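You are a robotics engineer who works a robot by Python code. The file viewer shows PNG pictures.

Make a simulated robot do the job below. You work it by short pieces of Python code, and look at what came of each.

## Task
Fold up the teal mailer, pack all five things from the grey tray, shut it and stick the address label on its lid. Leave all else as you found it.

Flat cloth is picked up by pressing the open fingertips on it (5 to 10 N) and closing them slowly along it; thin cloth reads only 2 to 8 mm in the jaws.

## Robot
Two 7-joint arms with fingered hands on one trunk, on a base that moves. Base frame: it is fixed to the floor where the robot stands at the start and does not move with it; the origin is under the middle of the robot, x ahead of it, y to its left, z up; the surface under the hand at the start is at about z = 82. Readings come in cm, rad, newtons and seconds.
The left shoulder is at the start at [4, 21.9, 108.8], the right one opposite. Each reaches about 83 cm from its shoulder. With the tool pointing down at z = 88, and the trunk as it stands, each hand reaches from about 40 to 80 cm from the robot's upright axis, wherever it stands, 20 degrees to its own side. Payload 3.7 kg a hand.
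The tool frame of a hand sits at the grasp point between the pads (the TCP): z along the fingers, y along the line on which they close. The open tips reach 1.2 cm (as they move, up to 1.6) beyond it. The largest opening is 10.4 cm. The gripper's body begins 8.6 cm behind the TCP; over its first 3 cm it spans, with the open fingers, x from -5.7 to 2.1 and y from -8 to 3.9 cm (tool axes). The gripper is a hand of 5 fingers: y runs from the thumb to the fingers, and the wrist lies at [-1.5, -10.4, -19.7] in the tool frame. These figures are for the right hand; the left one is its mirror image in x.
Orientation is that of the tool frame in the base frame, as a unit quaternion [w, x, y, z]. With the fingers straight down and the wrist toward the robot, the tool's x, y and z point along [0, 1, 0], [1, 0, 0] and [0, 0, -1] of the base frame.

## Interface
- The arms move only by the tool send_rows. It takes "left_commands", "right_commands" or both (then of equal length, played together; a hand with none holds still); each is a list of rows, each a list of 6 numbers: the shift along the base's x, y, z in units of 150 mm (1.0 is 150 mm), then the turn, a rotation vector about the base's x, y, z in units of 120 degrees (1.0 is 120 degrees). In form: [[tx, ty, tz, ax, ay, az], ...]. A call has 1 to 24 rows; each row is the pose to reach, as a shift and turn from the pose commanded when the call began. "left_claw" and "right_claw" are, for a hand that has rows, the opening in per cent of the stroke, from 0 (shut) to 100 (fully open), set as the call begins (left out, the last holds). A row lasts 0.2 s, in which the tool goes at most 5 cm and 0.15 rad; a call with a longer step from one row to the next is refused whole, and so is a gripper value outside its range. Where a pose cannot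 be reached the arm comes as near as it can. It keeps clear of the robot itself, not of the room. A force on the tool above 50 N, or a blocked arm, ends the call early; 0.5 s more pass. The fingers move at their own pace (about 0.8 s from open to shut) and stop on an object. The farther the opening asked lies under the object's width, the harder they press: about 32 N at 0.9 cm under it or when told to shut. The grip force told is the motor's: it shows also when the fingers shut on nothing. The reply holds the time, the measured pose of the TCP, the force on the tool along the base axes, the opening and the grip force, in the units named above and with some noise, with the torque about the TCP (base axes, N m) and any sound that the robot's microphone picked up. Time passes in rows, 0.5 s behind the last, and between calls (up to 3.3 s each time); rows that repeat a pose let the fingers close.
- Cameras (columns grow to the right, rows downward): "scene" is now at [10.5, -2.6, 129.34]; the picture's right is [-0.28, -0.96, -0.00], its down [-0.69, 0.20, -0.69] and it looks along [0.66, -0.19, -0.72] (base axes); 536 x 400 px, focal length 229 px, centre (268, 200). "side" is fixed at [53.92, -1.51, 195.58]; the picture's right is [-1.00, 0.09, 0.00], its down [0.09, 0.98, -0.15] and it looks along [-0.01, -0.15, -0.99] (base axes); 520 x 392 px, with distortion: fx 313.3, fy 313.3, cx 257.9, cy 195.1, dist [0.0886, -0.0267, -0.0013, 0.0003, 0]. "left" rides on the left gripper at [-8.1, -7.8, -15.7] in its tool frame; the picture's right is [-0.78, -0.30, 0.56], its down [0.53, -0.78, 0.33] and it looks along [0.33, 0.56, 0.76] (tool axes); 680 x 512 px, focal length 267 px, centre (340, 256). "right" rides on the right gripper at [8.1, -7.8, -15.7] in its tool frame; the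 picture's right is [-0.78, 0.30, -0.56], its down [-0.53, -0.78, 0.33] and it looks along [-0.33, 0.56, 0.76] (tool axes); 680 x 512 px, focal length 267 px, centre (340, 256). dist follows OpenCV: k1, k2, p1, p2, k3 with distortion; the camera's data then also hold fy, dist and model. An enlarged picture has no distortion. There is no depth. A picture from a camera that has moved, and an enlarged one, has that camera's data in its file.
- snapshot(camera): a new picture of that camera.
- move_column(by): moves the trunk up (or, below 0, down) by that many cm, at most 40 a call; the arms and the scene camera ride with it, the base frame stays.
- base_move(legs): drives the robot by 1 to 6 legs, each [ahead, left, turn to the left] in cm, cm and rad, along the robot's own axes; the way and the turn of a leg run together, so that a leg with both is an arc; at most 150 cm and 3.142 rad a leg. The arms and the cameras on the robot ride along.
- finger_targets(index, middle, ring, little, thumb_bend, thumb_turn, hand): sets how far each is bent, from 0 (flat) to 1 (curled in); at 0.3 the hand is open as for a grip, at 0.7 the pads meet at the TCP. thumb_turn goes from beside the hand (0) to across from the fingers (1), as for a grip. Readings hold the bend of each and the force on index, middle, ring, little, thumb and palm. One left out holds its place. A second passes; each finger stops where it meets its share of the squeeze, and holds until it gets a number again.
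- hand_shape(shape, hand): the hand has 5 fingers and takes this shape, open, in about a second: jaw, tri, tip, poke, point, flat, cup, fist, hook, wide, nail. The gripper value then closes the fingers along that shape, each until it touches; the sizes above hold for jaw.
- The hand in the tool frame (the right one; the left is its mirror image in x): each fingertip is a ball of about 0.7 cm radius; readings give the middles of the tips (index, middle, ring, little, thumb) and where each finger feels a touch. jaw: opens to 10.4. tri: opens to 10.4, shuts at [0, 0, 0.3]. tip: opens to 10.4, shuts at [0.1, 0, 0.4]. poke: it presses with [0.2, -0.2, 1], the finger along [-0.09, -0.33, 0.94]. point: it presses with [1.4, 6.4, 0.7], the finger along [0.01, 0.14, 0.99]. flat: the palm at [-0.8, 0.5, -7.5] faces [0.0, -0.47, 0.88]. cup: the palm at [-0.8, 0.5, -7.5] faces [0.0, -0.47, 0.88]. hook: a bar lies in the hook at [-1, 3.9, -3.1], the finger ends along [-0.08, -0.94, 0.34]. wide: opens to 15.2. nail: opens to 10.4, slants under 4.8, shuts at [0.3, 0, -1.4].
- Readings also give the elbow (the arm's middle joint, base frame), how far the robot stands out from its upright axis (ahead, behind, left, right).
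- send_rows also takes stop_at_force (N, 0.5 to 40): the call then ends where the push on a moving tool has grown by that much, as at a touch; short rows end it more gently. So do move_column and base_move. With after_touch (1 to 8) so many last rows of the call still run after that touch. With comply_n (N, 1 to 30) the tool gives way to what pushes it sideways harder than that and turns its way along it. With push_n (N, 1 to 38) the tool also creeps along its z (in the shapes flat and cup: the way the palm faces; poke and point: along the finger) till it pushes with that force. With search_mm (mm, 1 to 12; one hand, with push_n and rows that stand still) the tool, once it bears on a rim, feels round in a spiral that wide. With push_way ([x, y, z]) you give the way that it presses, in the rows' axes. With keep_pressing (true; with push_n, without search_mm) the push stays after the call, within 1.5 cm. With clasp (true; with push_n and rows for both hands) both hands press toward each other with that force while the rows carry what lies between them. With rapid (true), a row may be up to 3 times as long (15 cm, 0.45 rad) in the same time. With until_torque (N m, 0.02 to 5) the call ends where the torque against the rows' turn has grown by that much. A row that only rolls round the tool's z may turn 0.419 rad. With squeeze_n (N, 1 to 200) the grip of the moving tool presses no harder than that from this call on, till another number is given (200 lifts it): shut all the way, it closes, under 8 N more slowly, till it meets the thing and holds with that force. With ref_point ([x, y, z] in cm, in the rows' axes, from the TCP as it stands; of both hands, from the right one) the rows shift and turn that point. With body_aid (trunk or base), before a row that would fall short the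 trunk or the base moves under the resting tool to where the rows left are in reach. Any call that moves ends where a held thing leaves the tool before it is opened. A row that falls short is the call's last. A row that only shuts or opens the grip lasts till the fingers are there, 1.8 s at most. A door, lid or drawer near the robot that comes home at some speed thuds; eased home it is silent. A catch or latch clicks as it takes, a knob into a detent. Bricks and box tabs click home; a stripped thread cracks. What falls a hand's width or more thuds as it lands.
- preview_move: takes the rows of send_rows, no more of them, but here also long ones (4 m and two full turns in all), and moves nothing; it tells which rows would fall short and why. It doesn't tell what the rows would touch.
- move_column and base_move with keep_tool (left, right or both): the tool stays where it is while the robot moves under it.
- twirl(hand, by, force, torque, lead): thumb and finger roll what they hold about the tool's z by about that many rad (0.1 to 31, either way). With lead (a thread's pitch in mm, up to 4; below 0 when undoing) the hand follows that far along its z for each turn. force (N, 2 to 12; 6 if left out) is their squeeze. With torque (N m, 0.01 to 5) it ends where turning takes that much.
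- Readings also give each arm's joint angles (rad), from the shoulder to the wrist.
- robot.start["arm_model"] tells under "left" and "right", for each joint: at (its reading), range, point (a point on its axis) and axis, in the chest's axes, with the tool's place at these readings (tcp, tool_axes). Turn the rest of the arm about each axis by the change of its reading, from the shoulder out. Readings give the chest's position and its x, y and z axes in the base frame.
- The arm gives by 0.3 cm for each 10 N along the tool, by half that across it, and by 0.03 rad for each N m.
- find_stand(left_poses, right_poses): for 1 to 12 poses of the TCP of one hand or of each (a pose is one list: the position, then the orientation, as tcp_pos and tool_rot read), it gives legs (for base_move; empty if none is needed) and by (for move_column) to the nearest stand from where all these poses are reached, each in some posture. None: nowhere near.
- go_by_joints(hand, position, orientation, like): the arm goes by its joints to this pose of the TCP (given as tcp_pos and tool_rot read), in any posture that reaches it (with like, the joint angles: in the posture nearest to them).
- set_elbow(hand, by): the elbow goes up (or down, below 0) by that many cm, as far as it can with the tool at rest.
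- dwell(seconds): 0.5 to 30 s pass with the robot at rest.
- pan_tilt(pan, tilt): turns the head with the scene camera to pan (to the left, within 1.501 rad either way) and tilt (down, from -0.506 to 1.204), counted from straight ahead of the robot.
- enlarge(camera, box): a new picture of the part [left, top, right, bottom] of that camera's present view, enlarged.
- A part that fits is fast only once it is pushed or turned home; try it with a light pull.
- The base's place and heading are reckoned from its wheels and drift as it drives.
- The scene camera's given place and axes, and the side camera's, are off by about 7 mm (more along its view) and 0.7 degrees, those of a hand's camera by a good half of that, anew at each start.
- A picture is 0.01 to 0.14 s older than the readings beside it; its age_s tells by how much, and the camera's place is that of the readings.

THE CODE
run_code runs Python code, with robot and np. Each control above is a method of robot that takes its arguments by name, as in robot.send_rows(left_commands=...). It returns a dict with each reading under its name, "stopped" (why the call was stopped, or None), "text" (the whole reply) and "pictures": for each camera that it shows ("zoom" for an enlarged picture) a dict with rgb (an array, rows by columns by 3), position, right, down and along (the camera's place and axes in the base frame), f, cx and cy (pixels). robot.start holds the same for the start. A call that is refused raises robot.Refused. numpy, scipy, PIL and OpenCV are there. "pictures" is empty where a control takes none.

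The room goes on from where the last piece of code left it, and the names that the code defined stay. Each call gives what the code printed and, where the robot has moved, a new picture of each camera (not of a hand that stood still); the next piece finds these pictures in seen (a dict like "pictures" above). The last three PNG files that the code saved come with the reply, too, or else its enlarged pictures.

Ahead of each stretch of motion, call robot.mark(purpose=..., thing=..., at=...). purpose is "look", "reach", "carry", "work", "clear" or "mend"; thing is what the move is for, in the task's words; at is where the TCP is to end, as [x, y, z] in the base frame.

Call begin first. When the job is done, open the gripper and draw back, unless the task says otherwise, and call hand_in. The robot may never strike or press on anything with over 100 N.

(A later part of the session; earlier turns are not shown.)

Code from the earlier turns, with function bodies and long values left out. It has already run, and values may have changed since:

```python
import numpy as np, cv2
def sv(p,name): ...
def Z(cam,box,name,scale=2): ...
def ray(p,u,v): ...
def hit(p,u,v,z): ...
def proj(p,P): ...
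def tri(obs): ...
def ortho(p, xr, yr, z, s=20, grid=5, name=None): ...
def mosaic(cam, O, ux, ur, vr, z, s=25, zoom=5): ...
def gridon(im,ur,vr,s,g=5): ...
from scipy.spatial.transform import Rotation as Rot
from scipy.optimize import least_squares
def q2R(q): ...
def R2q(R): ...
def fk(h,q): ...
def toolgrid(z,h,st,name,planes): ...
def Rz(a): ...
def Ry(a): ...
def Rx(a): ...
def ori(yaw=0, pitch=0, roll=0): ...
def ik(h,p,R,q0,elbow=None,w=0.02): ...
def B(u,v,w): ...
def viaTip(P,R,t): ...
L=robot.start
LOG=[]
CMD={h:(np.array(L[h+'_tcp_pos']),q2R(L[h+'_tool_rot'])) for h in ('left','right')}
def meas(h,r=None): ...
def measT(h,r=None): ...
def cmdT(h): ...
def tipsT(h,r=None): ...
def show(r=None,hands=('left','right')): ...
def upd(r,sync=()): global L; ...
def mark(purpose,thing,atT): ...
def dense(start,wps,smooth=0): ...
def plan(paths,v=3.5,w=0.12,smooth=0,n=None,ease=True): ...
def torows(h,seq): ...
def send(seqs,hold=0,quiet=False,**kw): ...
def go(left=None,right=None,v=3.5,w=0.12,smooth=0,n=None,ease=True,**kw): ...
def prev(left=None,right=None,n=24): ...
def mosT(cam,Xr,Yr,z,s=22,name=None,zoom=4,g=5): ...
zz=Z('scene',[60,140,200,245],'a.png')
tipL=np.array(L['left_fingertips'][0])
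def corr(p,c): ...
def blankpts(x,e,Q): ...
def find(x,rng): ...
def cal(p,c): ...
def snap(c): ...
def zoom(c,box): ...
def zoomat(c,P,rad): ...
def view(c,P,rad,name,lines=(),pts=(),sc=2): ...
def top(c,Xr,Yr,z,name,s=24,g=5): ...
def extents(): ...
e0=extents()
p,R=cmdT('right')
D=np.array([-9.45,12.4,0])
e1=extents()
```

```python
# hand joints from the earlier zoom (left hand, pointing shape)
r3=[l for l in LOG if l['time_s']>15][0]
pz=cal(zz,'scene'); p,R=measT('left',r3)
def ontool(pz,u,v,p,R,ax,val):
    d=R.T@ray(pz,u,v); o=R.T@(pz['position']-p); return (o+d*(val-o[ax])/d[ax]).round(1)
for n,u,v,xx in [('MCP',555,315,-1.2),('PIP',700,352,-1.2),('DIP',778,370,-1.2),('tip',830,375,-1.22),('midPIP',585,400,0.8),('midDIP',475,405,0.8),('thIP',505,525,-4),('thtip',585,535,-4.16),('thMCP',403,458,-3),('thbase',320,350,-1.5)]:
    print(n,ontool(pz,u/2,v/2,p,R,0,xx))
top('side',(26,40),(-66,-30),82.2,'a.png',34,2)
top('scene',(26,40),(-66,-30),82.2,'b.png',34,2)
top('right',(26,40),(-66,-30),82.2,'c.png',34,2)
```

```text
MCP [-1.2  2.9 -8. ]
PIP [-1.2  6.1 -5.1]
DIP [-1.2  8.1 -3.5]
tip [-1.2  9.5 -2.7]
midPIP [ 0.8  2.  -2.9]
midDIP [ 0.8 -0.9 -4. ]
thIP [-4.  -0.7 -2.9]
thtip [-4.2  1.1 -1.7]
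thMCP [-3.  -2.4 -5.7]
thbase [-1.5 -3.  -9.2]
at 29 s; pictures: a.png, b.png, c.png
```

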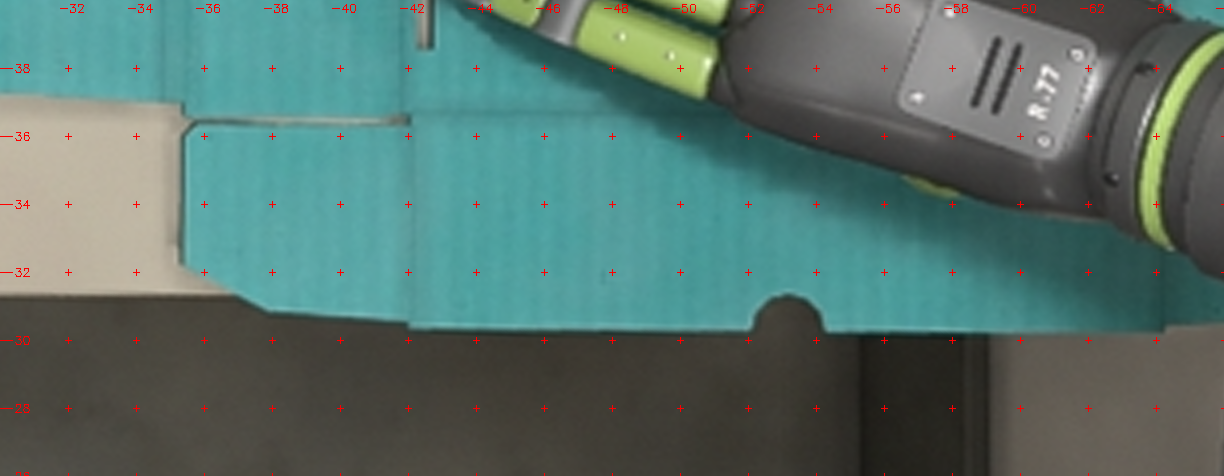

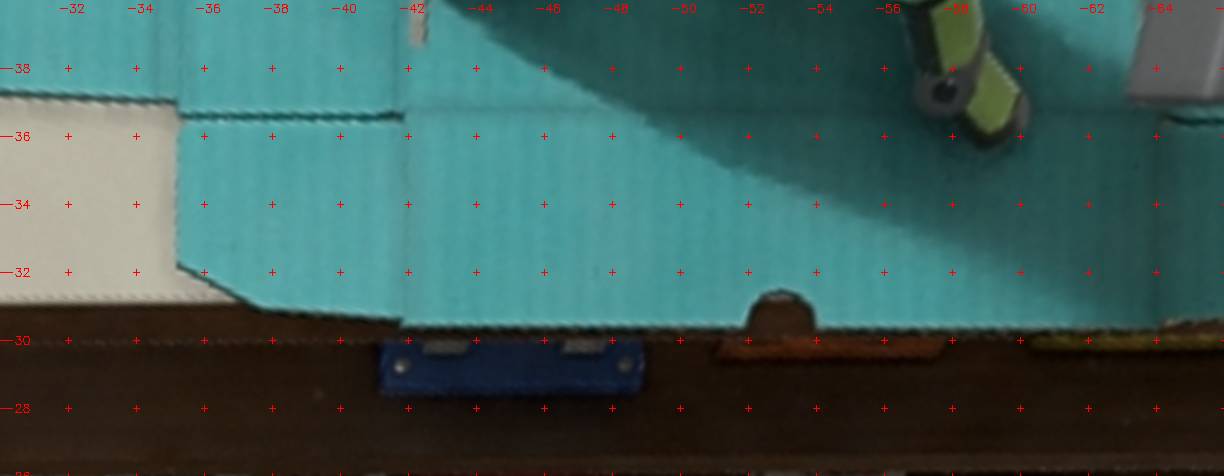

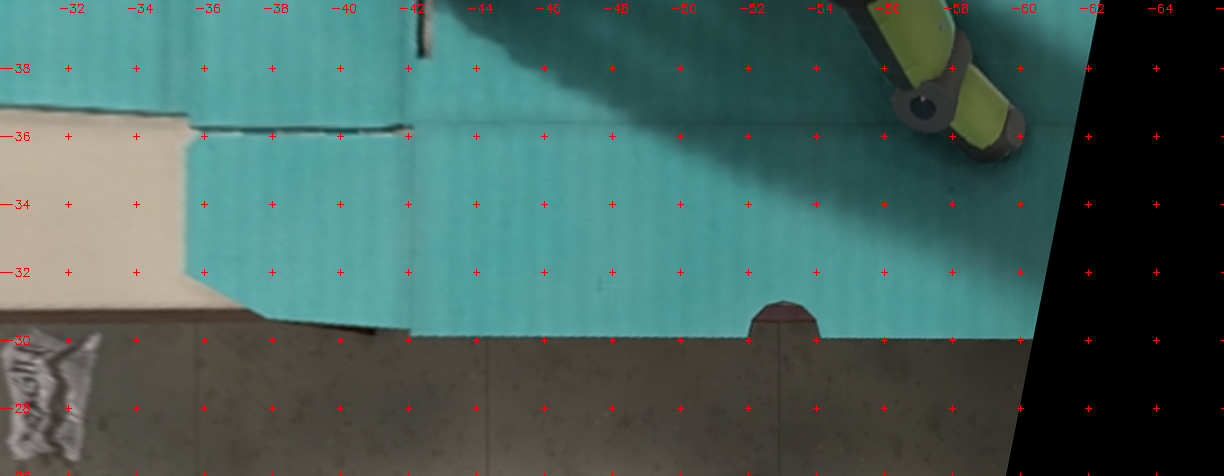

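```python
ZT=82.13
def chain(pts,r,n=3):
    out=[]
    for a,b in zip(pts[:-1],pts[1:]):
        for t in np.linspace(0,1,n,endpoint=False): out.append(np.r_[np.array(a)*(1-t)+np.array(b)*t,r])
    out.append(np.r_[pts[-1],0.75]); return out
BODY=[[1,2.6,-8,1.4],[-1,2.8,-8.2,1.4],[-2.9,2.4,-8.2,1.4],[-4.5,1.6,-8.6,1.3],[0,0,-10,2.3],[-3.3,0,-10,2.3],[-1.5,-3,-12,3.5],[-1.5,-6,-14.3,4.0],[-1.5,-10.4,-19.7,5.5],[8.4,-8.4,-16.5,2.4],[4.5,-7.8,-16,1.2]]
MCP=[[1.2,2.9,-8],[-0.9,3.1,-8.2],[-2.8,2.7,-8.2],[-4.5,1.9,-8.6]]; FL=[(4.3,4.4),(4.7,4.9),(4.4,4.7),(3.5,4.0)]
def handS(tips):
    # tips in right-hand coordinates (5x3)
    S=[np.array(b,float) for b in BODY]; names=['body']*len(S)
    for i,(m,(a,b)) in enumerate(zip(MCP,FL)):
        m=np.array(m);t=np.array(tips[i]); d=np.linalg.norm(t-m); e=(t-m)/d
        if d<5.2: pts=[m,[t[0],m[1]-0.8,m[2]+a+0.3],[t[0],m[1]-3.8,m[2]+a-0.5],t]
        else:
            b2=b*(0.9 if d<a+b-0.5 else 1); c=(a*a-b2*b2+d*d)/(2*d); hh=np.sqrt(max(a*a-c*c,0)); nrm=np.array([0,e[2],-e[1]])
            pip=m+e*c+nrm*hh; pts=[m,pip,(pip*0.45+t*0.55)+nrm*hh*0.2,t]
        c_=chain(pts,0.9); S+=c_; names+=[['index','middle','ring','little'][i]]*len(c_)
    b0=np.array([0.5,-3,-9.0]); t=np.array(tips[4]); d=np.linalg.norm(t-b0); e=(t-b0)/d; nrm=np.array([0,-e[2],e[1]]); hh=np.sqrt(max(10.3**2-d*d,0))*0.33
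    m1=b0+e*d*0.42+nrm*hh*0.8; m2=b0+e*d*0.77+nrm*hh*0.8
    c_=chain([b0,m1],1.7,2)[:-1]+chain([m1,m2,t],1.0); S+=c_; names+=['thumb']*len(c_)
    return np.array(S),np.array(names)
def handW(h,pose,tips=None):
    tips=np.array(L[h+'_fingertips'] if tips is None else tips,float); mir=np.array([-1,1,1]) if h=='left' else np.ones(3)
    S,nm=handS(tips*mir); return pose[0]+(S[:,:3]*mir)@pose[1].T,S[:,3],nm
def tabledist(P):
    dx=np.maximum(31.2-P[:,0],0); dz=np.maximum(P[:,2]-ZT,0); return np.hypot(dx,dz)
def check(h,seq,tips=None,other=None,panels=None,skip=()):
    o='left' if h=='right' else 'right'; rep=[]
    for i,pose in enumerate(seq):
        P,r,nm=handW(h,pose,tips); d=tabledist(P)-r; k=d.argmin(); s='%d table %.1f %s'%(i,d[k],nm[k])
        Q,r2,nm2=handW(o,(other[min(i,len(other)-1)] if other else cmdT(o))); dd=np.linalg.norm(P[:,None]-Q[None],axis=2)-r[:,None]-r2[None]; a,b=np.unravel_index(dd.argmin(),dd.shape)
        s+=' | other %.1f %s/%s'%(dd[a,b],nm[a],nm2[b])
        if panels is not None:
            pn=panels(i) if callable(panels) else panels; best=[]
            for name,C in pn.items():
                dd=np.linalg.norm(P[:,None]-C[None],axis=2).min(1)-r
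                for part in set(nm):
                    if part in skip: continue
                    best.append((dd[nm==part].min(),part,name))
            best.sort(); s+=' | '+', '.join('%.1f %s/%s'%b for b in best[:3])
        print(s)
Xb,Yb=43.7,-53.1
def fw_tip(th,r,v=5.5,off=0.85):
    a=np.radians(th); return np.array([Xb-7.16-r*np.cos(a)-off*np.sin(a),Yb+v,82.2+r*np.sin(a)-off*np.cos(a)])
Rh=(np.array([44.8,-53.2,82.0]),ori(70))
appL=[viaTip(np.array([33,-30,93.]),ori(-50,5),tipL),viaTip(np.array([27.5,-44,84.]),ori(-32,16),tipL),viaTip(np.array([29.2,-47,80.2]),ori(-30,20),tipL)]
foldL=[viaTip(np.array([30.35,-47.6,80.7]),ori(-30,20),tipL),viaTip(np.array([30.4,-47.6,82.6]),ori(-30,20),tipL),viaTip(fw_tip(25,5.4),ori(-30,19),tipL)]+[viaTip(fw_tip(t,4.8),ori(-30,pt),tipL) for t,pt in ((45,14),(60,10),(75,6),(90,3),(102,0),(115,0))]
check('left',appL+foldL,other=[Rh])
prev(left=appL+foldL)
```

```text
0 table 10.0 thumb | other 20.5 index/index
1 table 3.4 index | other 17.2 index/body
2 table 1.2 index | other 16.5 index/body
3 table 0.1 index | other 15.2 index/body
4 table 0.2 index | other 14.2 index/body
5 table 0.9 index | other 12.9 index/body
6 table 2.1 index | other 11.3 index/body
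7 table 3.1 index | other 10.2 index/body
8 table 3.8 index | other 9.0 index/body
9 table 4.1 index | other 7.7 index/body
10 table 4.2 index | other 6.8 index/body
11 table 3.5 thumb | other 5.9 index/body
every row is in reach
left fingertips at the last pose, as now bent (base frame): [[33.3, -50.5, 87.1], [26.1, -42.7, 90.2], [26.7, -41.3, 90.8], [27.4, -40.5, 91.2], [24.7, -48.0, 86.0]]
at 29 s; pictures: scene, side
```

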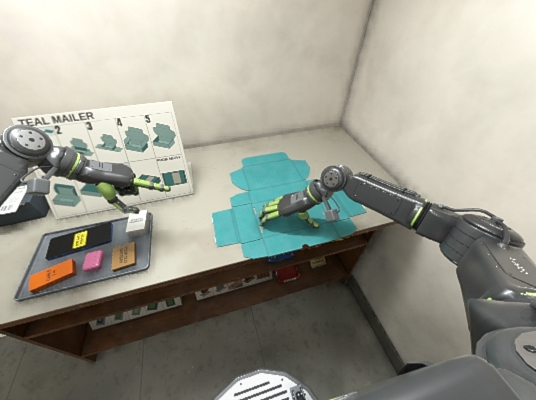

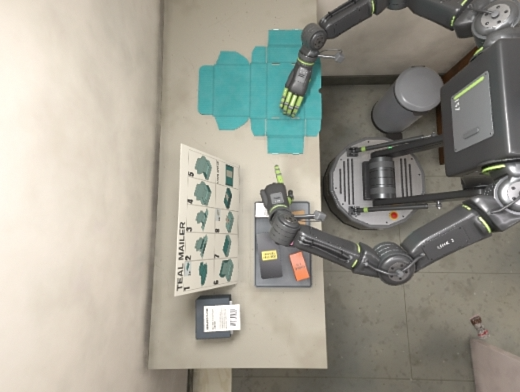

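```python
def sync(*hs):
    for h in hs: CMD[h]=meas(h)
sync('left')
mark('reach','front wall of the teal mailer',appL[-1][0])
p,R=cmdT('right')
go(left=appL,right=[(p+[0.3,-0.1,1.6],R),(np.array([44.8,-53.2,83.0]),ori(70)),(np.array([44.8,-53.2,81.5]),ori(70))],smooth=1.0,v=4)
print(tipsT('left')[0].round(2))
z=view('left',[30.5,-47.5,82],7,'a.png',lines=[[[31.2,-40,ZT],[31.2,-56,ZT]],[[30.25,-42,82.3],[30.25,-56,82.3]]],pts=[tipsT('left')[0]])
z=view('side',[30.5,-47.5,82],10,'b.png',lines=[[[31.2,-35,ZT],[31.2,-56,ZT]]],pts=[tipsT('left')[0]])
```

```text
t 32.3 stopped: None | chest [-11.  -29.4 118.2]
  left T [ 22.63 -41.85  74.64] dcmd [-0.03 -0.04  0.13] drot 0.005 F [-0.1  0.1 -0.3] w 7.57 ff [0.0, 0.0, 0.0, 0.0, 0.0, 0.1] elb [ 4. -3. 89.] q [ 0.34  0.2  -1.39  1.8  -0.47 -1.09  1.09]
  right T [ 44.46 -53.28  81.55] dcmd [-0.34 -0.08  0.05] drot 0.013 F [-0.7 -1.1  5.1] w 15.2 ff [0.1, 4.9, 0.0, 0.1, 0.2, 0.1] elb [ 14. -70. 104.] q [ 0.96  0.7  -1.01  1.11  1.67 -1.13 -1.08]
  > right_touch: [-, [-1.04, 8.8, -0.67], -, -, -]
  > left joints allow a turn about the tool's z of: [1.745, -0.873]
  > right joints allow a turn about the tool's z of: [3.491, -0.698]
[ 29.23 -47.03  80.41]
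at 32 s; pictures: scene, right, left, side, a.png, b.png
```

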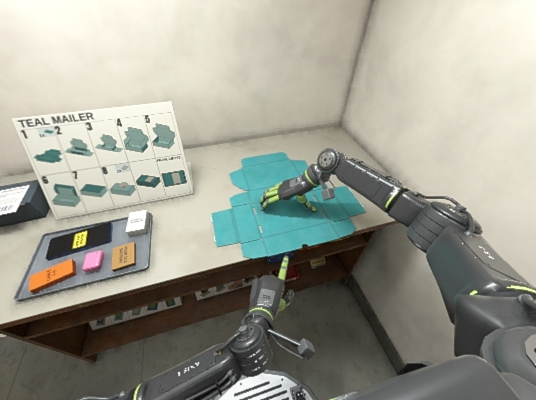

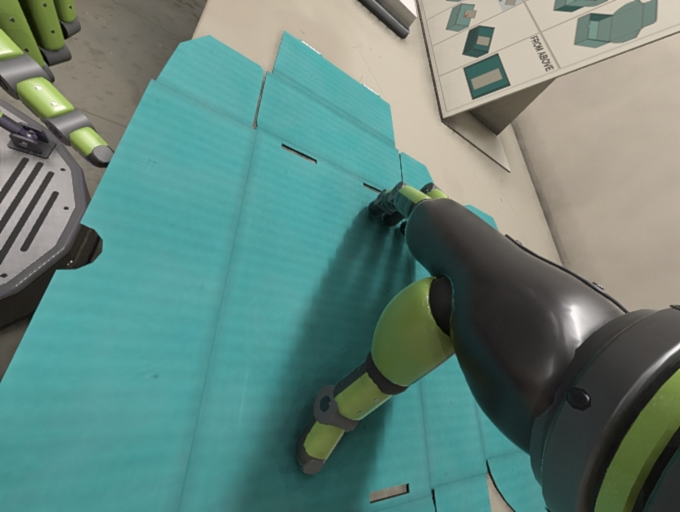

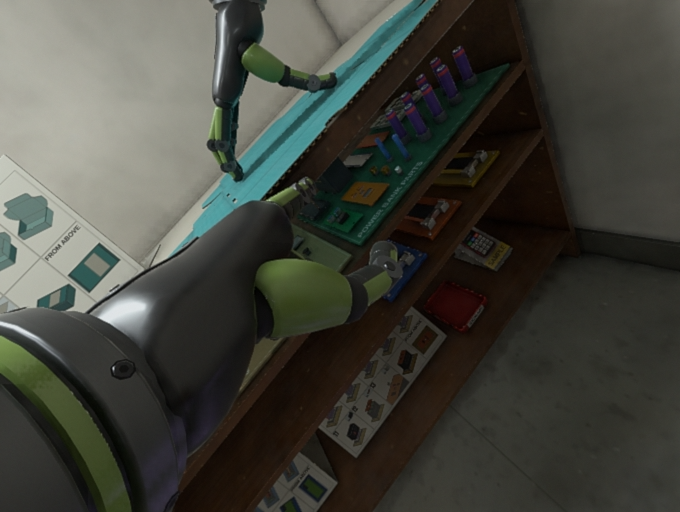

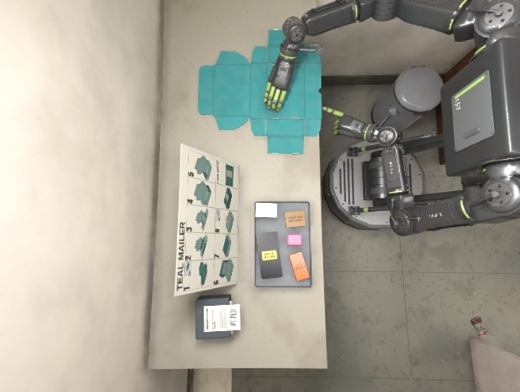

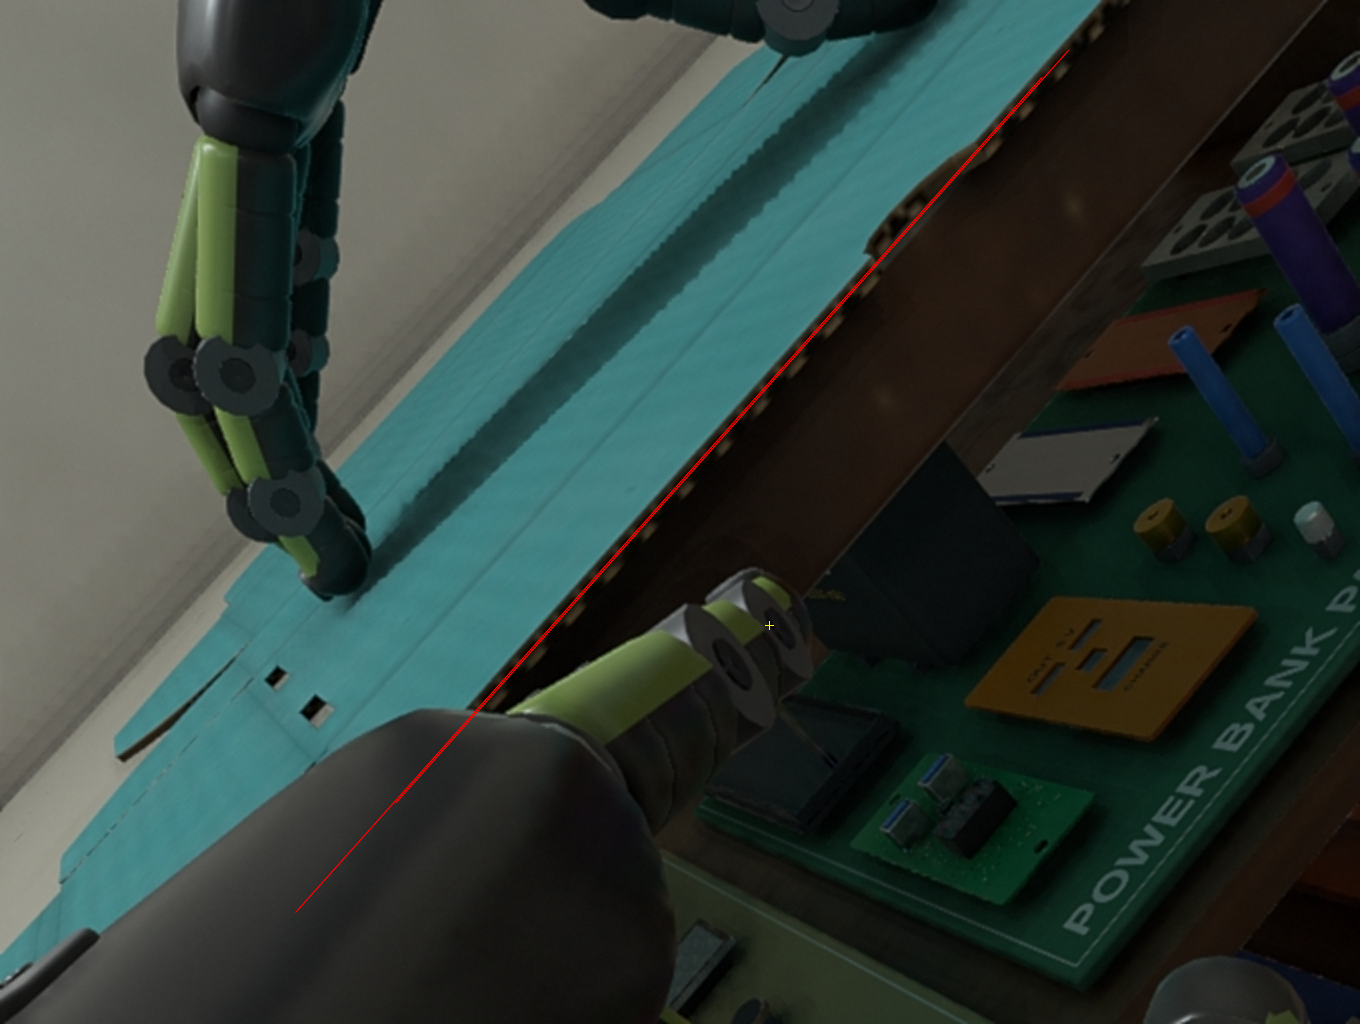

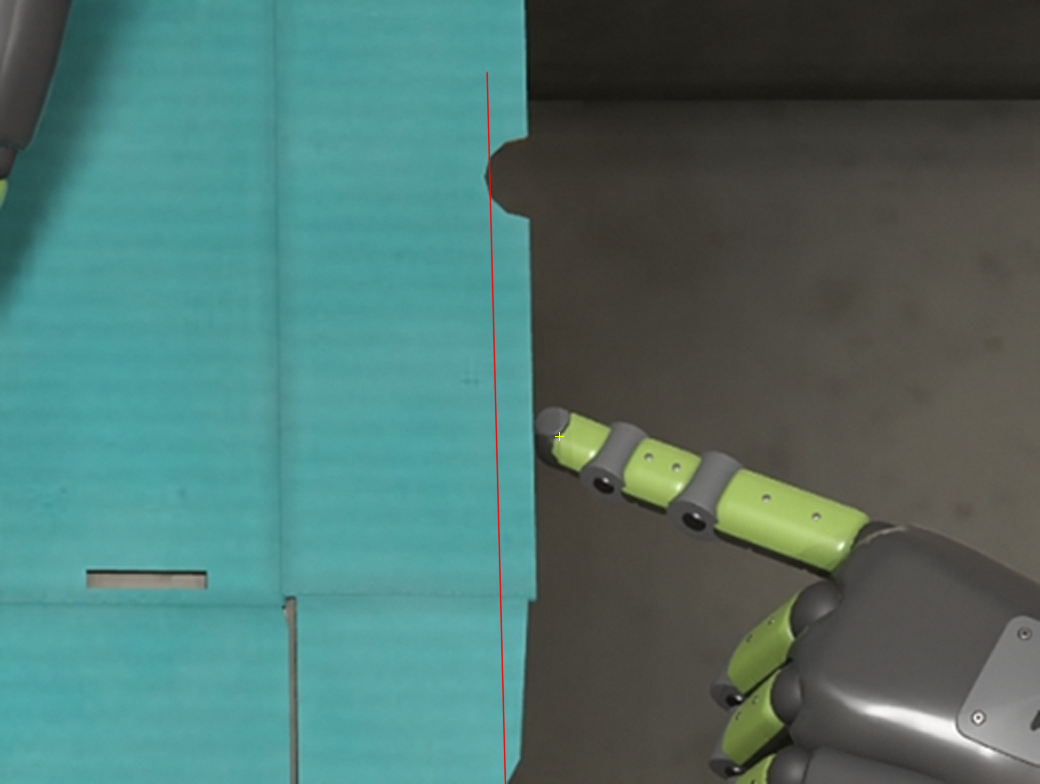

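```python
sync('left')
foldL[0]=viaTip(np.array([30.45,-47.6,80.8]),ori(-30,20),tipL); foldL[1]=viaTip(np.array([30.5,-47.6,82.6]),ori(-30,20),tipL)
mark('work','front wall of the teal mailer',foldL[-1][0])
go(left=foldL,v=1.0,w=0.08,hold=2)
print(tipsT('left')[0].round(2))
z=view('left',[38,-50,85],16,'a.png')
z=view('side',[40,-53,84],22,'b.png')
```

```text
t 36.2 stopped: None | chest [-10.9 -29.4 118.1]
  left T [ 29.94 -41.76  84.44] dcmd [-0.06 -0.07  0.05] drot 0.012 F [-2.9  0.  -1.8] w 6.59 ff [3.1, 0.0, 0.0, 0.1, 0.0, 0.0] elb [14. -9. 94.] q [ 0.69  0.03 -1.13  1.76  0.24 -1.49  0.73]
  right T [ 44.6  -53.2   81.61] dcmd [-0.2   0.    0.11] drot 0.008 F [ 0.5 -0.1  5. ] w 15.14 ff [0.0, 4.5, 0.0, 0.0, 0.6, 0.1] elb [ 14. -70. 105.] q [ 0.97  0.7  -1.01  1.11  1.67 -1.13 -1.07]
  > left_touch: [[-0.97, 9.28, -2.22], -, -, -, -]
  > right_touch: [-, [-1.12, 8.75, -0.62], -, -, [0.22, -8.23, -0.73]]
  > left joints allow a turn about the tool's z of: [2.443, -0.698]
[ 36.79 -47.38  86.16]
at 37 s; pictures: scene, left, side, a.png, b.png
```

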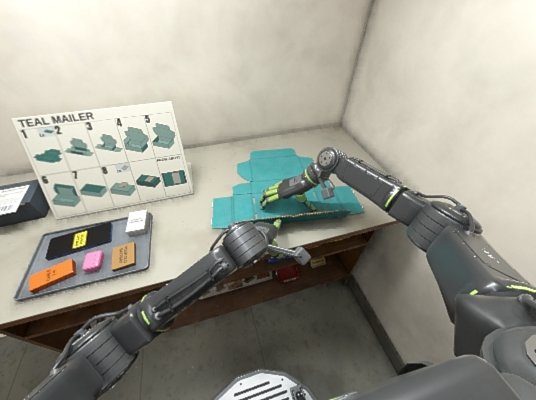

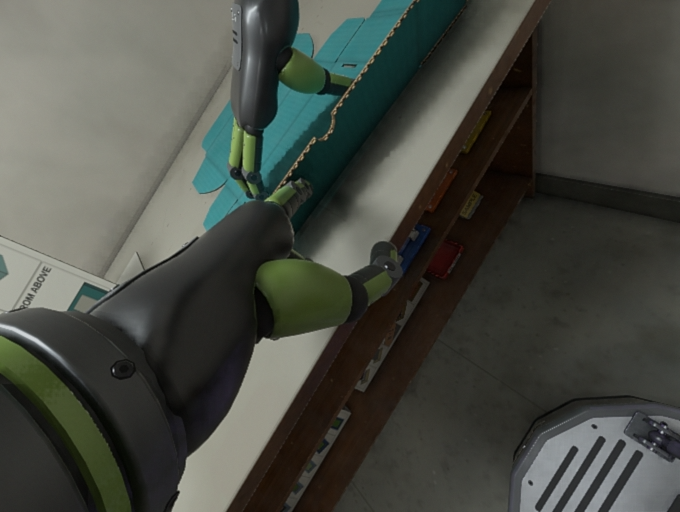

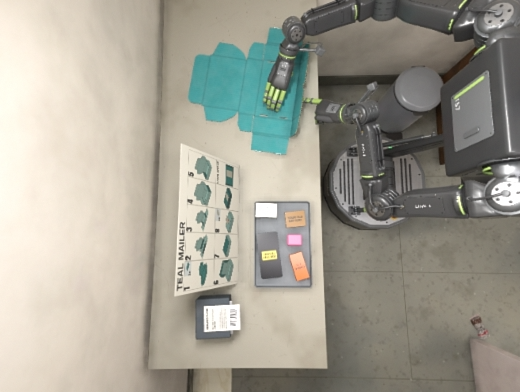

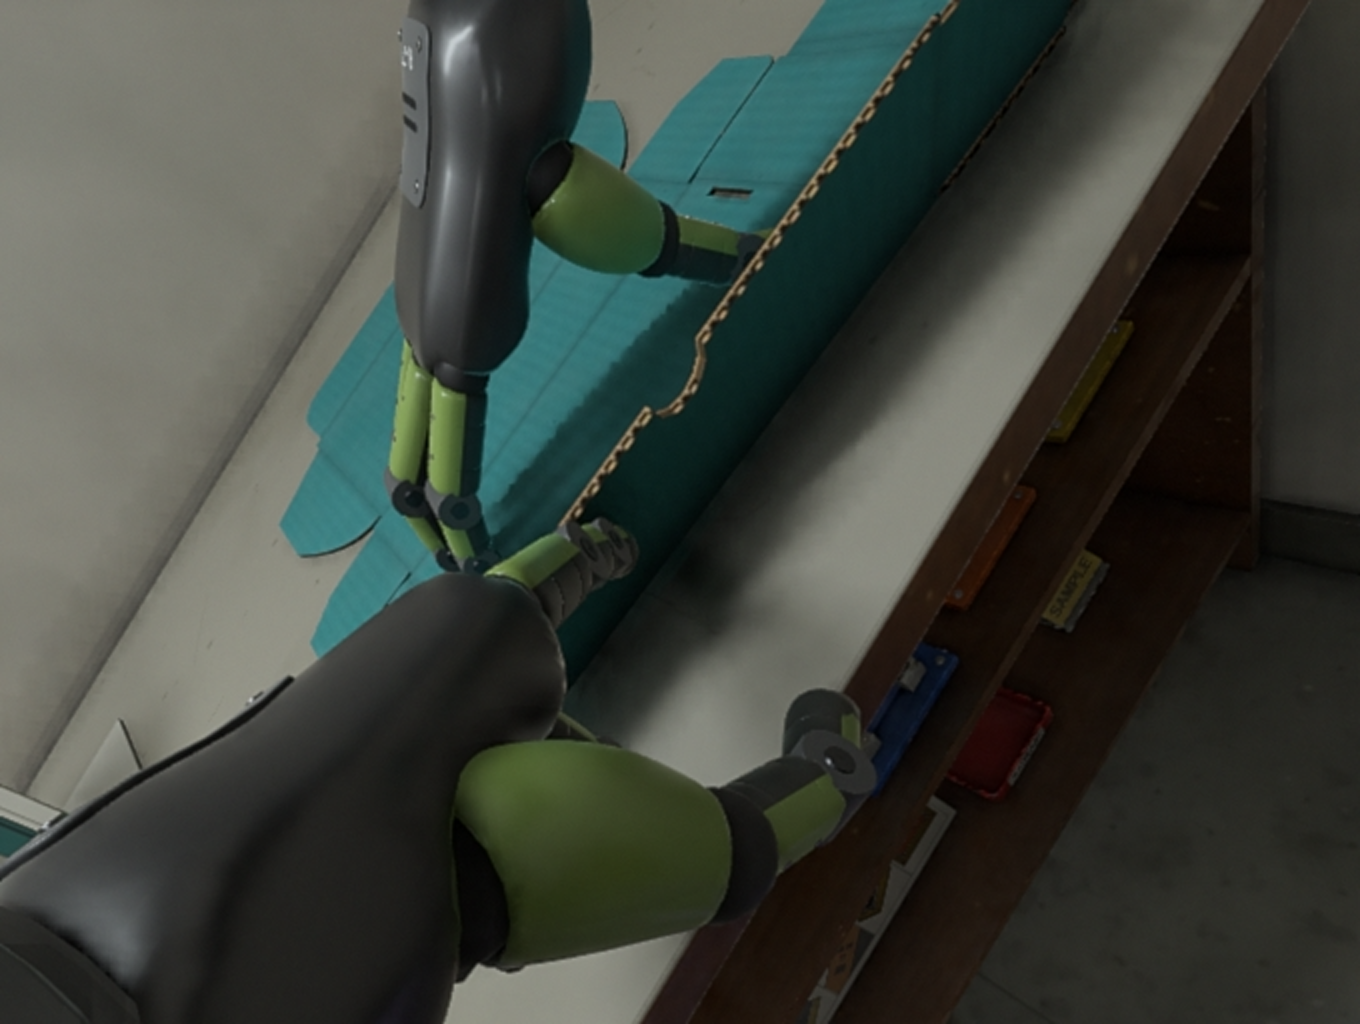

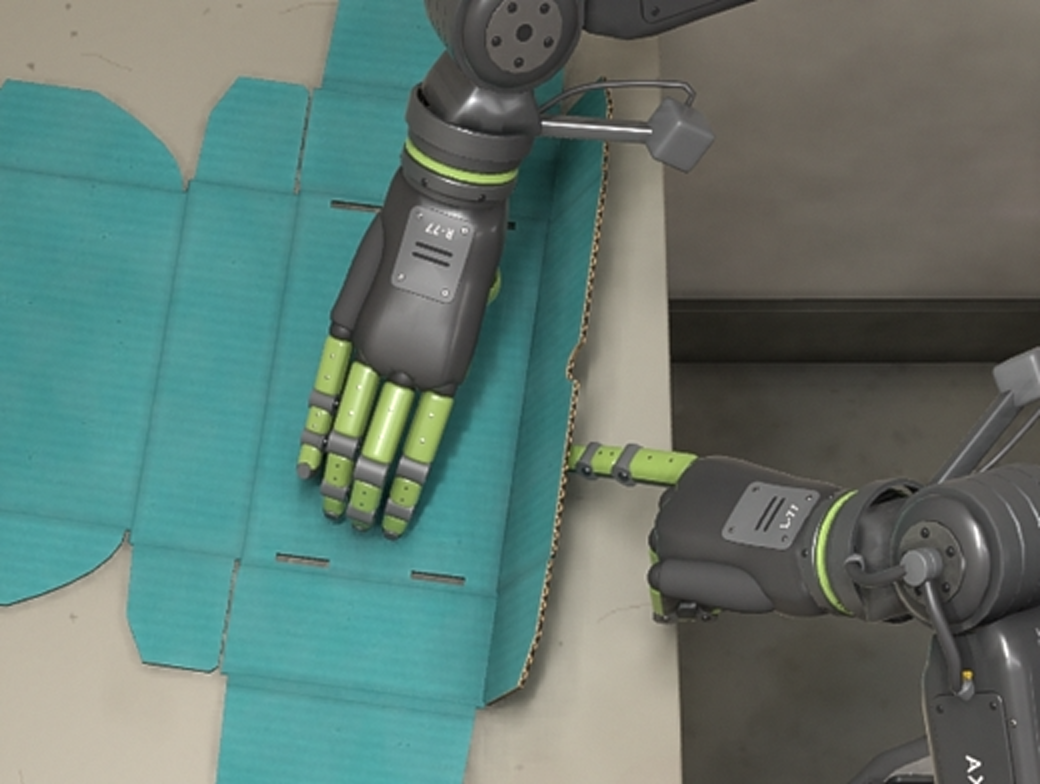

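```python
BOX=dict(X=46.5,Y=-53.0,yaw=-8.,tilt=0.,F=75.,B=0.,lid=0.,tuck=0.,dL=0.,dR=0.,eFL=0.,eFR=0.,eBL=0.,eBR=0.,sL=0.,sR=0.,tL=0.,tR=0.,iL=0.,iR=0.)
def hinge(Tp,p,axis,ang):
    R=Rot.from_rotvec(np.array(axis,float)*np.radians(ang)).as_matrix(); p=np.array(p,float)
    M=np.eye(4);M[:3,:3]=R;M[:3,3]=p-R@p; return Tp@M
def frames(b):
    T=np.eye(4);T[:3,:3]=Rz(b['yaw']);T[:3,3]=[b['X'],b['Y'],ZT+0.09]
    if b['tilt']: T=hinge(np.eye(4),[31.3,0,ZT],[0,-1,0],b['tilt'])@T
    F={'base':T}
    F['F']=hinge(T,[-7.16,0,0],[0,1,0],b['F']); F['B']=hinge(T,[7.16,0,0],[0,-1,0],b['B'])
    F['lid']=hinge(F['B'],[13.46,0,0],[0,-1,0],b['lid']); F['tuck']=hinge(F['lid'],[27.44,0,0],[0,-1,0],b['tuck'])
    for s,n in ((1,'L'),(-1,'R')):
        F['eF'+n]=hinge(F['F'],[0,11.05*s,0],[s,0,0],b['eF'+n]); F['eB'+n]=hinge(F['B'],[0,11.05*s,0],[s,0,0],b['eB'+n])
        F['d'+n]=hinge(F['lid'],[0,10.2*s,0],[s,0,0],b['d'+n])
        F['s'+n]=hinge(T,[0,11.28*s,0],[s,0,0],b['s'+n]); F['t'+n]=hinge(F['s'+n],[0,17.72*s,0],[s,0,0],b['t'+n]); F['i'+n]=hinge(F['t'+n],[0,18.36*s,0],[s,0,0],b['i'+n])
    return F
POLY={'base':[(-7.16,-11.28),(-7.16,11.28),(7.16,11.28),(7.16,-11.28)],'F':[(-7.16,-11.05),(-13.41,-11.05),(-13.41,11.05),(-7.16,11.05)],
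 'B':[(7.16,-11.05),(13.46,-11.05),(13.46,11.05),(7.16,11.05)],'lid':[(13.46,-10.2),(27.44,-10.2),(27.44,10.2),(13.46,10.2)],
 'tuck':[(27.44,-9.75),(31.2,-9.75),(32.5,-9.2),(33.03,-7.8),(33.03,7.8),(32.5,9.2),(31.2,9.75),(27.44,9.75)]}
for s,n in ((1,'L'),(-1,'R')):
    ear=[(7.42,11.05),(7.42,17.35),(7.8,17.75),(11.64,17.75),(12.95,15.2),(13.22,11.05)]
    POLY['eF'+n]=[(-a,b*s) for a,b in ear]; POLY['eB'+n]=[(a,b*s) for a,b in ear]
    POLY['d'+n]=[(a,b*s) for a,b in [(13.8,10.2),(14.0,11.2),(15.0,12.6),(17,14.2),(19.6,15.58),(24.8,15.58),(26.7,10.2)]]
    POLY['s'+n]=[(-7.25,11.28*s),(-7.25,17.72*s),(7.25,17.72*s),(7.25,11.28*s)]
    POLY['t'+n]=[(-6.85,17.72*s),(-6.85,18.36*s),(6.85,18.36*s),(6.85,17.72*s)]
    POLY['i'+n]=[(-6.85,18.36*s),(-6.54,24.4*s),(6.54,24.4*s),(6.85,18.36*s)]
def bp(name,u,v,w=0,b=None):
    T=frames(b or BOX)[name]; return T[:3,:3]@np.array([u,v,w],float)+T[:3,3]
def B(u,v,w): return bp('base',u,v,w-0.09)
def outlines(b=None):
    F=frames(b or BOX); out=[]
    for k,pl in POLY.items():
        P=np.c_[np.array(pl+pl[:1]),np.zeros(len(pl)+1)]; out.append(P@F[k][:3,:3].T+F[k][:3,3])
    for s in (1,-1):
        for a in (1,-1): out.append(np.array([[2.3*a,10.66*s,0.08],[5.25*a,10.66*s,0.08]])@F['base'][:3,:3].T+F['base'][:3,3])
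    return out
from matplotlib.path import Path as MP
LOC={}
for k,pl in POLY.items():
    a=np.array(pl); g=np.stack(np.meshgrid(np.arange(a[:,0].min(),a[:,0].max(),0.5),np.arange(a[:,1].min(),a[:,1].max(),0.5)),-1).reshape(-1,2)
    g=g[MP(a).contains_points(g)]; e=np.concatenate([np.linspace(p,q,int(np.linalg.norm(q-p)/0.4)+2) for p,q in zip(a,np.roll(a,1,0))])
    g=np.r_[g,e]; LOC[k]=np.c_[g,np.zeros(len(g))]
def cloud(b=None,skip=()):
    F=frames(b or BOX); return {k:LOC[k]@F[k][:3,:3].T+F[k][:3,3] for k in POLY if k not in skip}
def fitbox(obs,keys,b=None):
    # obs: (picture,u,v,panel,bu,bv)
    b=dict(b or BOX)
    def f(x):
        bb=dict(b,**dict(zip(keys,x))); return np.concatenate([np.cross(bp(n,bu,bv,0,bb)-p['position'],ray(p,u,v)) for p,u,v,n,bu,bv in obs]+[1e-3*(x-x0)])
    x0=np.array([b[k] for k in keys],float); r=least_squares(f,x0); print({k:round(float(v),2) for k,v in zip(keys,r.x)},'res',np.linalg.norm(r.fun[:3*len(obs)].reshape(-1,3),axis=1).round(2))
    return dict(b,**dict(zip(keys,map(float,r.x))))
BOX=fitbox([(z,302,558,'base',3.78,10.66),(z,438,577,'base',-3.78,10.66),(z,331,205,'base',5.25,-10.66),(z,186,190,'B',13.46,-10.6),(z,128,540,'B',13.46,10.6),(z,553,566,'F',-13.41,11.05),(z,572,380,'F',-13.41,1.1)],['X','Y','yaw','F'])
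z=view('side',[45,-53,84],26,'a.png',lines=outlines())
```

```text
Traceback (most recent call last):
  File "code27", line 37, in <module>
    from matplotlib.path import Path as MP
ModuleNotFoundError: No module named 'matplotlib'
at 37 s; pictures: none, as the robot has not moved
```

```python
LOC={}
for k,pl in POLY.items():
    a=np.array(pl); g=np.stack(np.meshgrid(np.arange(a[:,0].min(),a[:,0].max(),0.5),np.arange(a[:,1].min(),a[:,1].max(),0.5)),-1).reshape(-1,2)
    g=g[[cv2.pointPolygonTest(a.astype(np.float32),(float(p[0]),float(p[1])),False)>0 for p in g]]; e=np.concatenate([np.linspace(p,q,int(np.linalg.norm(q-p)/0.4)+2) for p,q in zip(a,np.roll(a,1,0))])
    g=np.r_[g,e]; LOC[k]=np.c_[g,np.zeros(len(g))]
def cloud(b=None,skip=()):
    F=frames(b or BOX); return {k:LOC[k]@F[k][:3,:3].T+F[k][:3,3] for k in POLY if k not in skip}
def fitbox(obs,keys,b=None):
    b=dict(b or BOX)
    def f(x):
        bb=dict(b,**dict(zip(keys,x))); return np.concatenate([np.cross(bp(n,bu,bv,0,bb)-p['position'],ray(p,u,v)) for p,u,v,n,bu,bv in obs]+[1e-3*(x-x0)])
    x0=np.array([b[k] for k in keys],float); r=least_squares(f,x0); print({k:round(float(v),2) for k,v in zip(keys,r.x)},'res',np.linalg.norm(r.fun[:3*len(obs)].reshape(-1,3),axis=1).round(2))
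    return dict(b,**dict(zip(keys,map(float,r.x))))
BOX=fitbox([(z,302,558,'base',3.78,10.66),(z,438,577,'base',-3.78,10.66),(z,331,205,'base',5.25,-10.66),(z,186,190,'B',13.46,-10.6),(z,128,540,'B',13.46,10.6),(z,553,566,'F',-13.41,11.05),(z,572,380,'F',-13.41,1.1)],['X','Y','yaw','F'])
z=view('side',[45,-53,84],26,'a.png',lines=outlines())
print(tipsT('right').round(1))
```

```text
{'X': 46.87, 'Y': -53.34, 'yaw': -7.92, 'F': 68.35} res [0.2  0.18 0.15 0.09 0.2  0.37 0.22]
[[ 46.8 -45.3  83.1]
 [ 48.4 -45.7  82.9]
 [ 50.1 -46.3  83.3]
 [ 51.5 -47.5  85.5]
 [ 41.5 -61.   83. ]]
at 37 s; pictures: a.png
```

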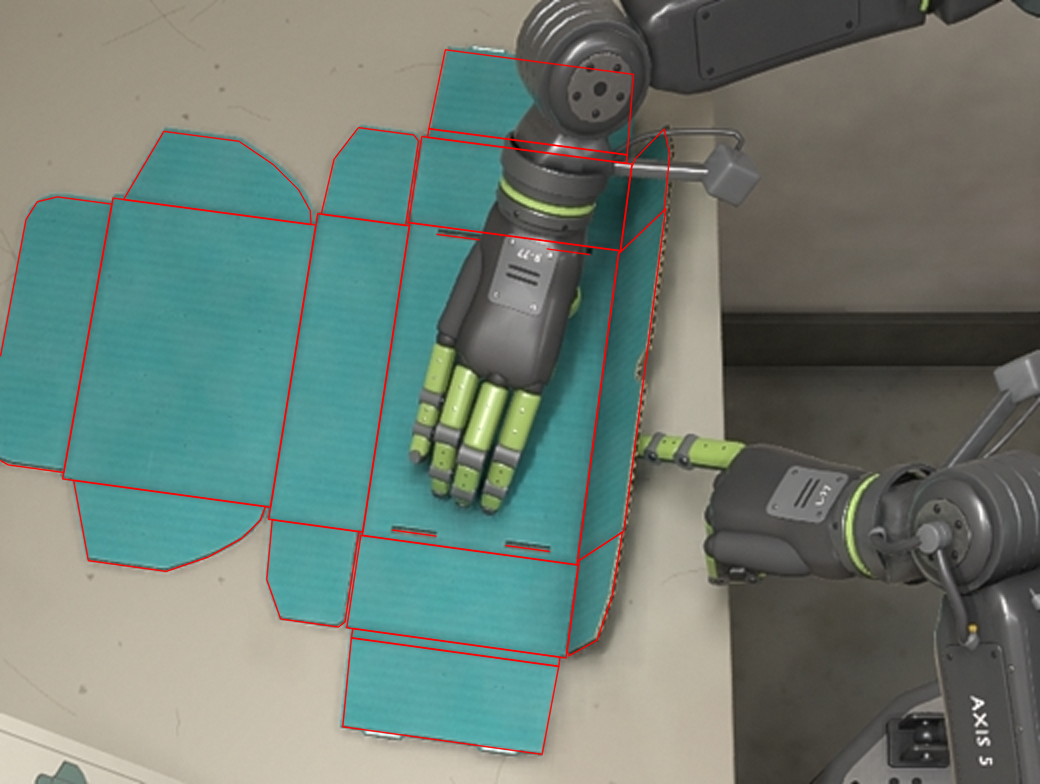

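```python
mark('work','front wall of the teal mailer',[33,-42,85])
sync('right'); p,R=cmdT('right'); c=tipsT('right')[1]
def about(pose,c,Rd,shift=(0,0,0)): return (c+Rd@(pose[0]-c)+np.array(shift,float),Rd@pose[1])
Rd=Rz(12); tgt=about((p,R),c,Rd); ax=tgt[1][:,0]
Rd2=Rot.from_rotvec(-ax*np.radians(1.2)).as_matrix()
t2=about(tgt,c,Rd2)
print(handW('right',t2)[0][-1],handW('right',tgt)[0][-1])
if handW('right',t2)[0][-1][2]>handW('right',tgt)[0][-1][2]: t2=about(tgt,c,Rd2.T)
go(right=[t2],w=0.06,hold=3,push_n=16,keep_pressing=True)
def walltip(name,u,v,ang,key,off=0.85,b=None):
    return bp(name,u,v,-off,dict(b or BOX,**{key:ang}))
print(tipsT('left')[0],walltip('F',-12.1,5.5,68,'F'))
z=view('side',[45,-53,84],26,'a.png',lines=outlines())
```

```text
[ 44.84980448 -62.1018228   82.61844844] [ 44.85121624 -62.10495975  82.96945478]
t 38.9 stopped: None | chest [-11.1 -29.4 118.2]
  left T [ 29.82 -41.78  84.32] dcmd [-0.18 -0.09 -0.07] drot 0.014 F [-2.4 -0.5 -2.2] w 6.85 ff [3.2, 0.0, 0.0, 0.0, 0.1, 0.1] elb [14. -9. 94.] q [ 0.69  0.03 -1.13  1.76  0.24 -1.49  0.72]
  right T [ 46.53 -53.83  81.48] dcmd [0. 0. 0.] drot 0.000 F [ 0.  -1.3 16.5] w 15.18 ff [0.0, 9.9, 0.0, 0.0, 7.1, 0.0] elb [ 17. -67. 105.] q [ 1.05  0.56 -1.    0.8   1.73 -1.3  -1.42]
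  > left_touch: [[-0.84, 9.63, -2.53], -, -, -, -]
  > right_touch: [-, [-0.91, 8.73, -0.64], -, -, [0.02, -8.42, -0.97]]
  > right joints allow a turn about the tool's z of: [3.491, -0.349]
[ 37.00986861 -47.50995056  86.15663595] [ 37.92428965 -46.5425737   86.48187264]
at 39 s; pictures: scene, right, side, a.png
```

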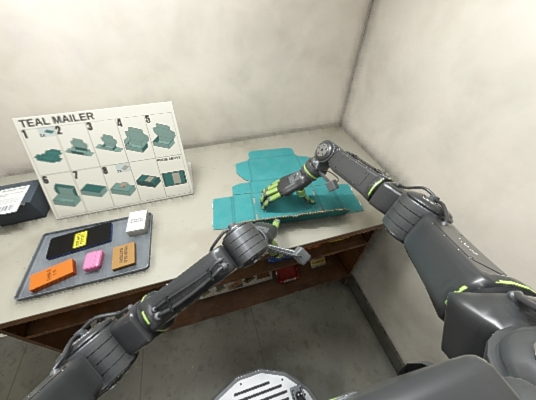

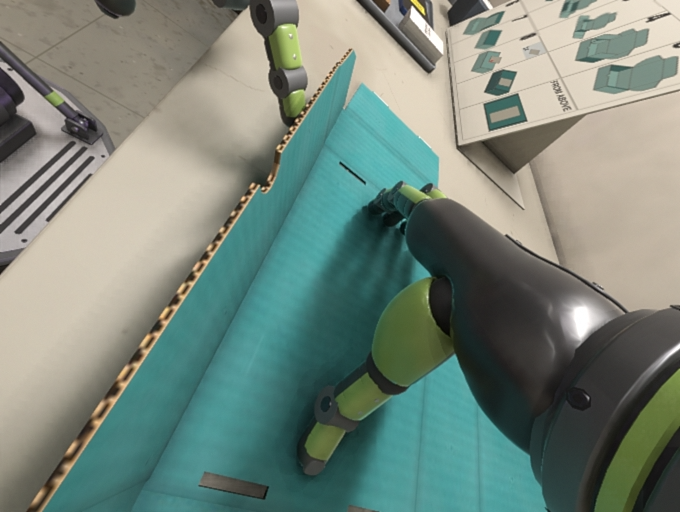

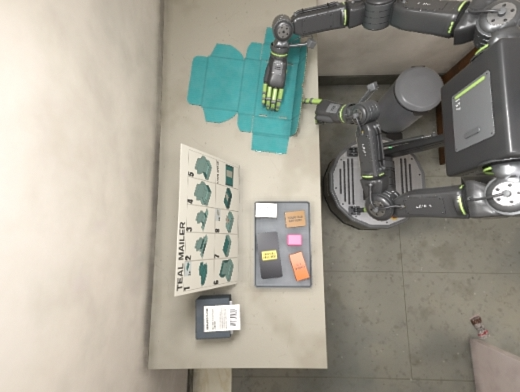

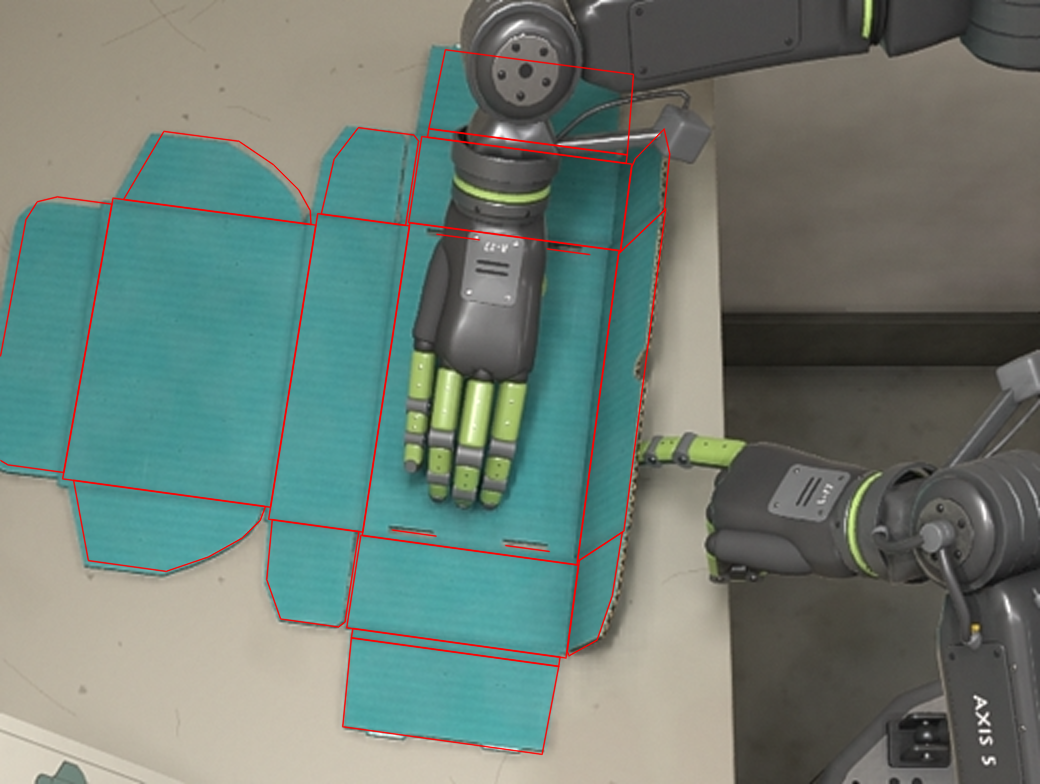

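```python
sr=cal(seen['right'],'right')
BOX=fitbox([(z,411,530,'base',3.78,10.66),(z,524,544,'base',-3.78,10.66),(z,428,231,'base',5.25,-10.66),(z,84,567,'lid',24.8,15.58),(z,160,131,'lid',24.8,-15.58),(sr,352,172,'base',-3.78,10.66),(sr,234,485,'base',-3.78,-10.66),(sr,278,151,'F',-13.41,1.1),(sr,254,185,'F',-13.41,-1.1)],['X','Y','yaw','F'])
t0=tipsT('left')[0]; print(t0,np.linalg.inv(frames(BOX)['F'])@np.r_[t0,1])
pth=[viaTip(walltip('F',-12.2,4.8,a,'F')+np.array([0.7,-0.2,0.6])*k,ori(-30,0),tipL) for a,k in ((72,1),(85,0.9),(100,0.6),(112,0.4),(122,0.2))]
check('left',pth[-1:]); 
go(left=pth,v=0.9,w=0.08,hold=2)
t0=tipsT('left')[0]; print(t0)
z=view('side',[45,-53,84],26,'a.png',lines=outlines(dict(BOX,F=120)))
zr=view('right',[41,-50,85],14,'b.png',lines=outlines(dict(BOX,F=120)))
```

```text
{'X': 47.12, 'Y': -53.59, 'yaw': -7.04, 'F': 66.98} res [0.09 0.12 0.13 0.35 0.32 0.24 0.03 0.08 0.15]
[ 37.00986861 -47.50995056  86.15663595] [-12.19831859   4.79129116  -1.79046355   1.        ]
0 table 3.0 thumb | other 2.8 index/index
t 41.8 stopped: None | chest [-11.1 -29.4 118.2]
  left T [ 34.86 -42.59  85.02] dcmd [-0.02 -0.27  0.48] drot 0.032 F [-1.2 -2.9  6.4] w 7.83 ff [6.2, 0.1, 0.0, 0.0, 0.1, 0.0] elb [ 16. -10.  96.] q [ 0.76 -0.   -1.07  1.6   0.29 -1.39  0.65]
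  right T [ 46.54 -53.71  81.45] dcmd [ 0.01  0.12 -0.03] drot 0.007 F [ 2.4 -0.7 17.2] w 15.19 ff [0.0, 9.5, 0.1, 0.0, 7.1, 0.0] elb [ 17. -67. 105.] q [ 1.05  0.55 -1.    0.79  1.73 -1.31 -1.43]
  > left_touch: [[-0.4, 10.52, -2.57], -, -, -, -]
  > right_touch: [-, [-0.79, 8.59, -0.56], -, -, [-0.14, -8.36, -0.97]]
  > left joints allow a turn about the tool's z of: [1.92, -0.698]
[ 42.84722183 -48.03158197  87.97669244]
at 42 s; pictures: scene, left, side, a.png, b.png
```

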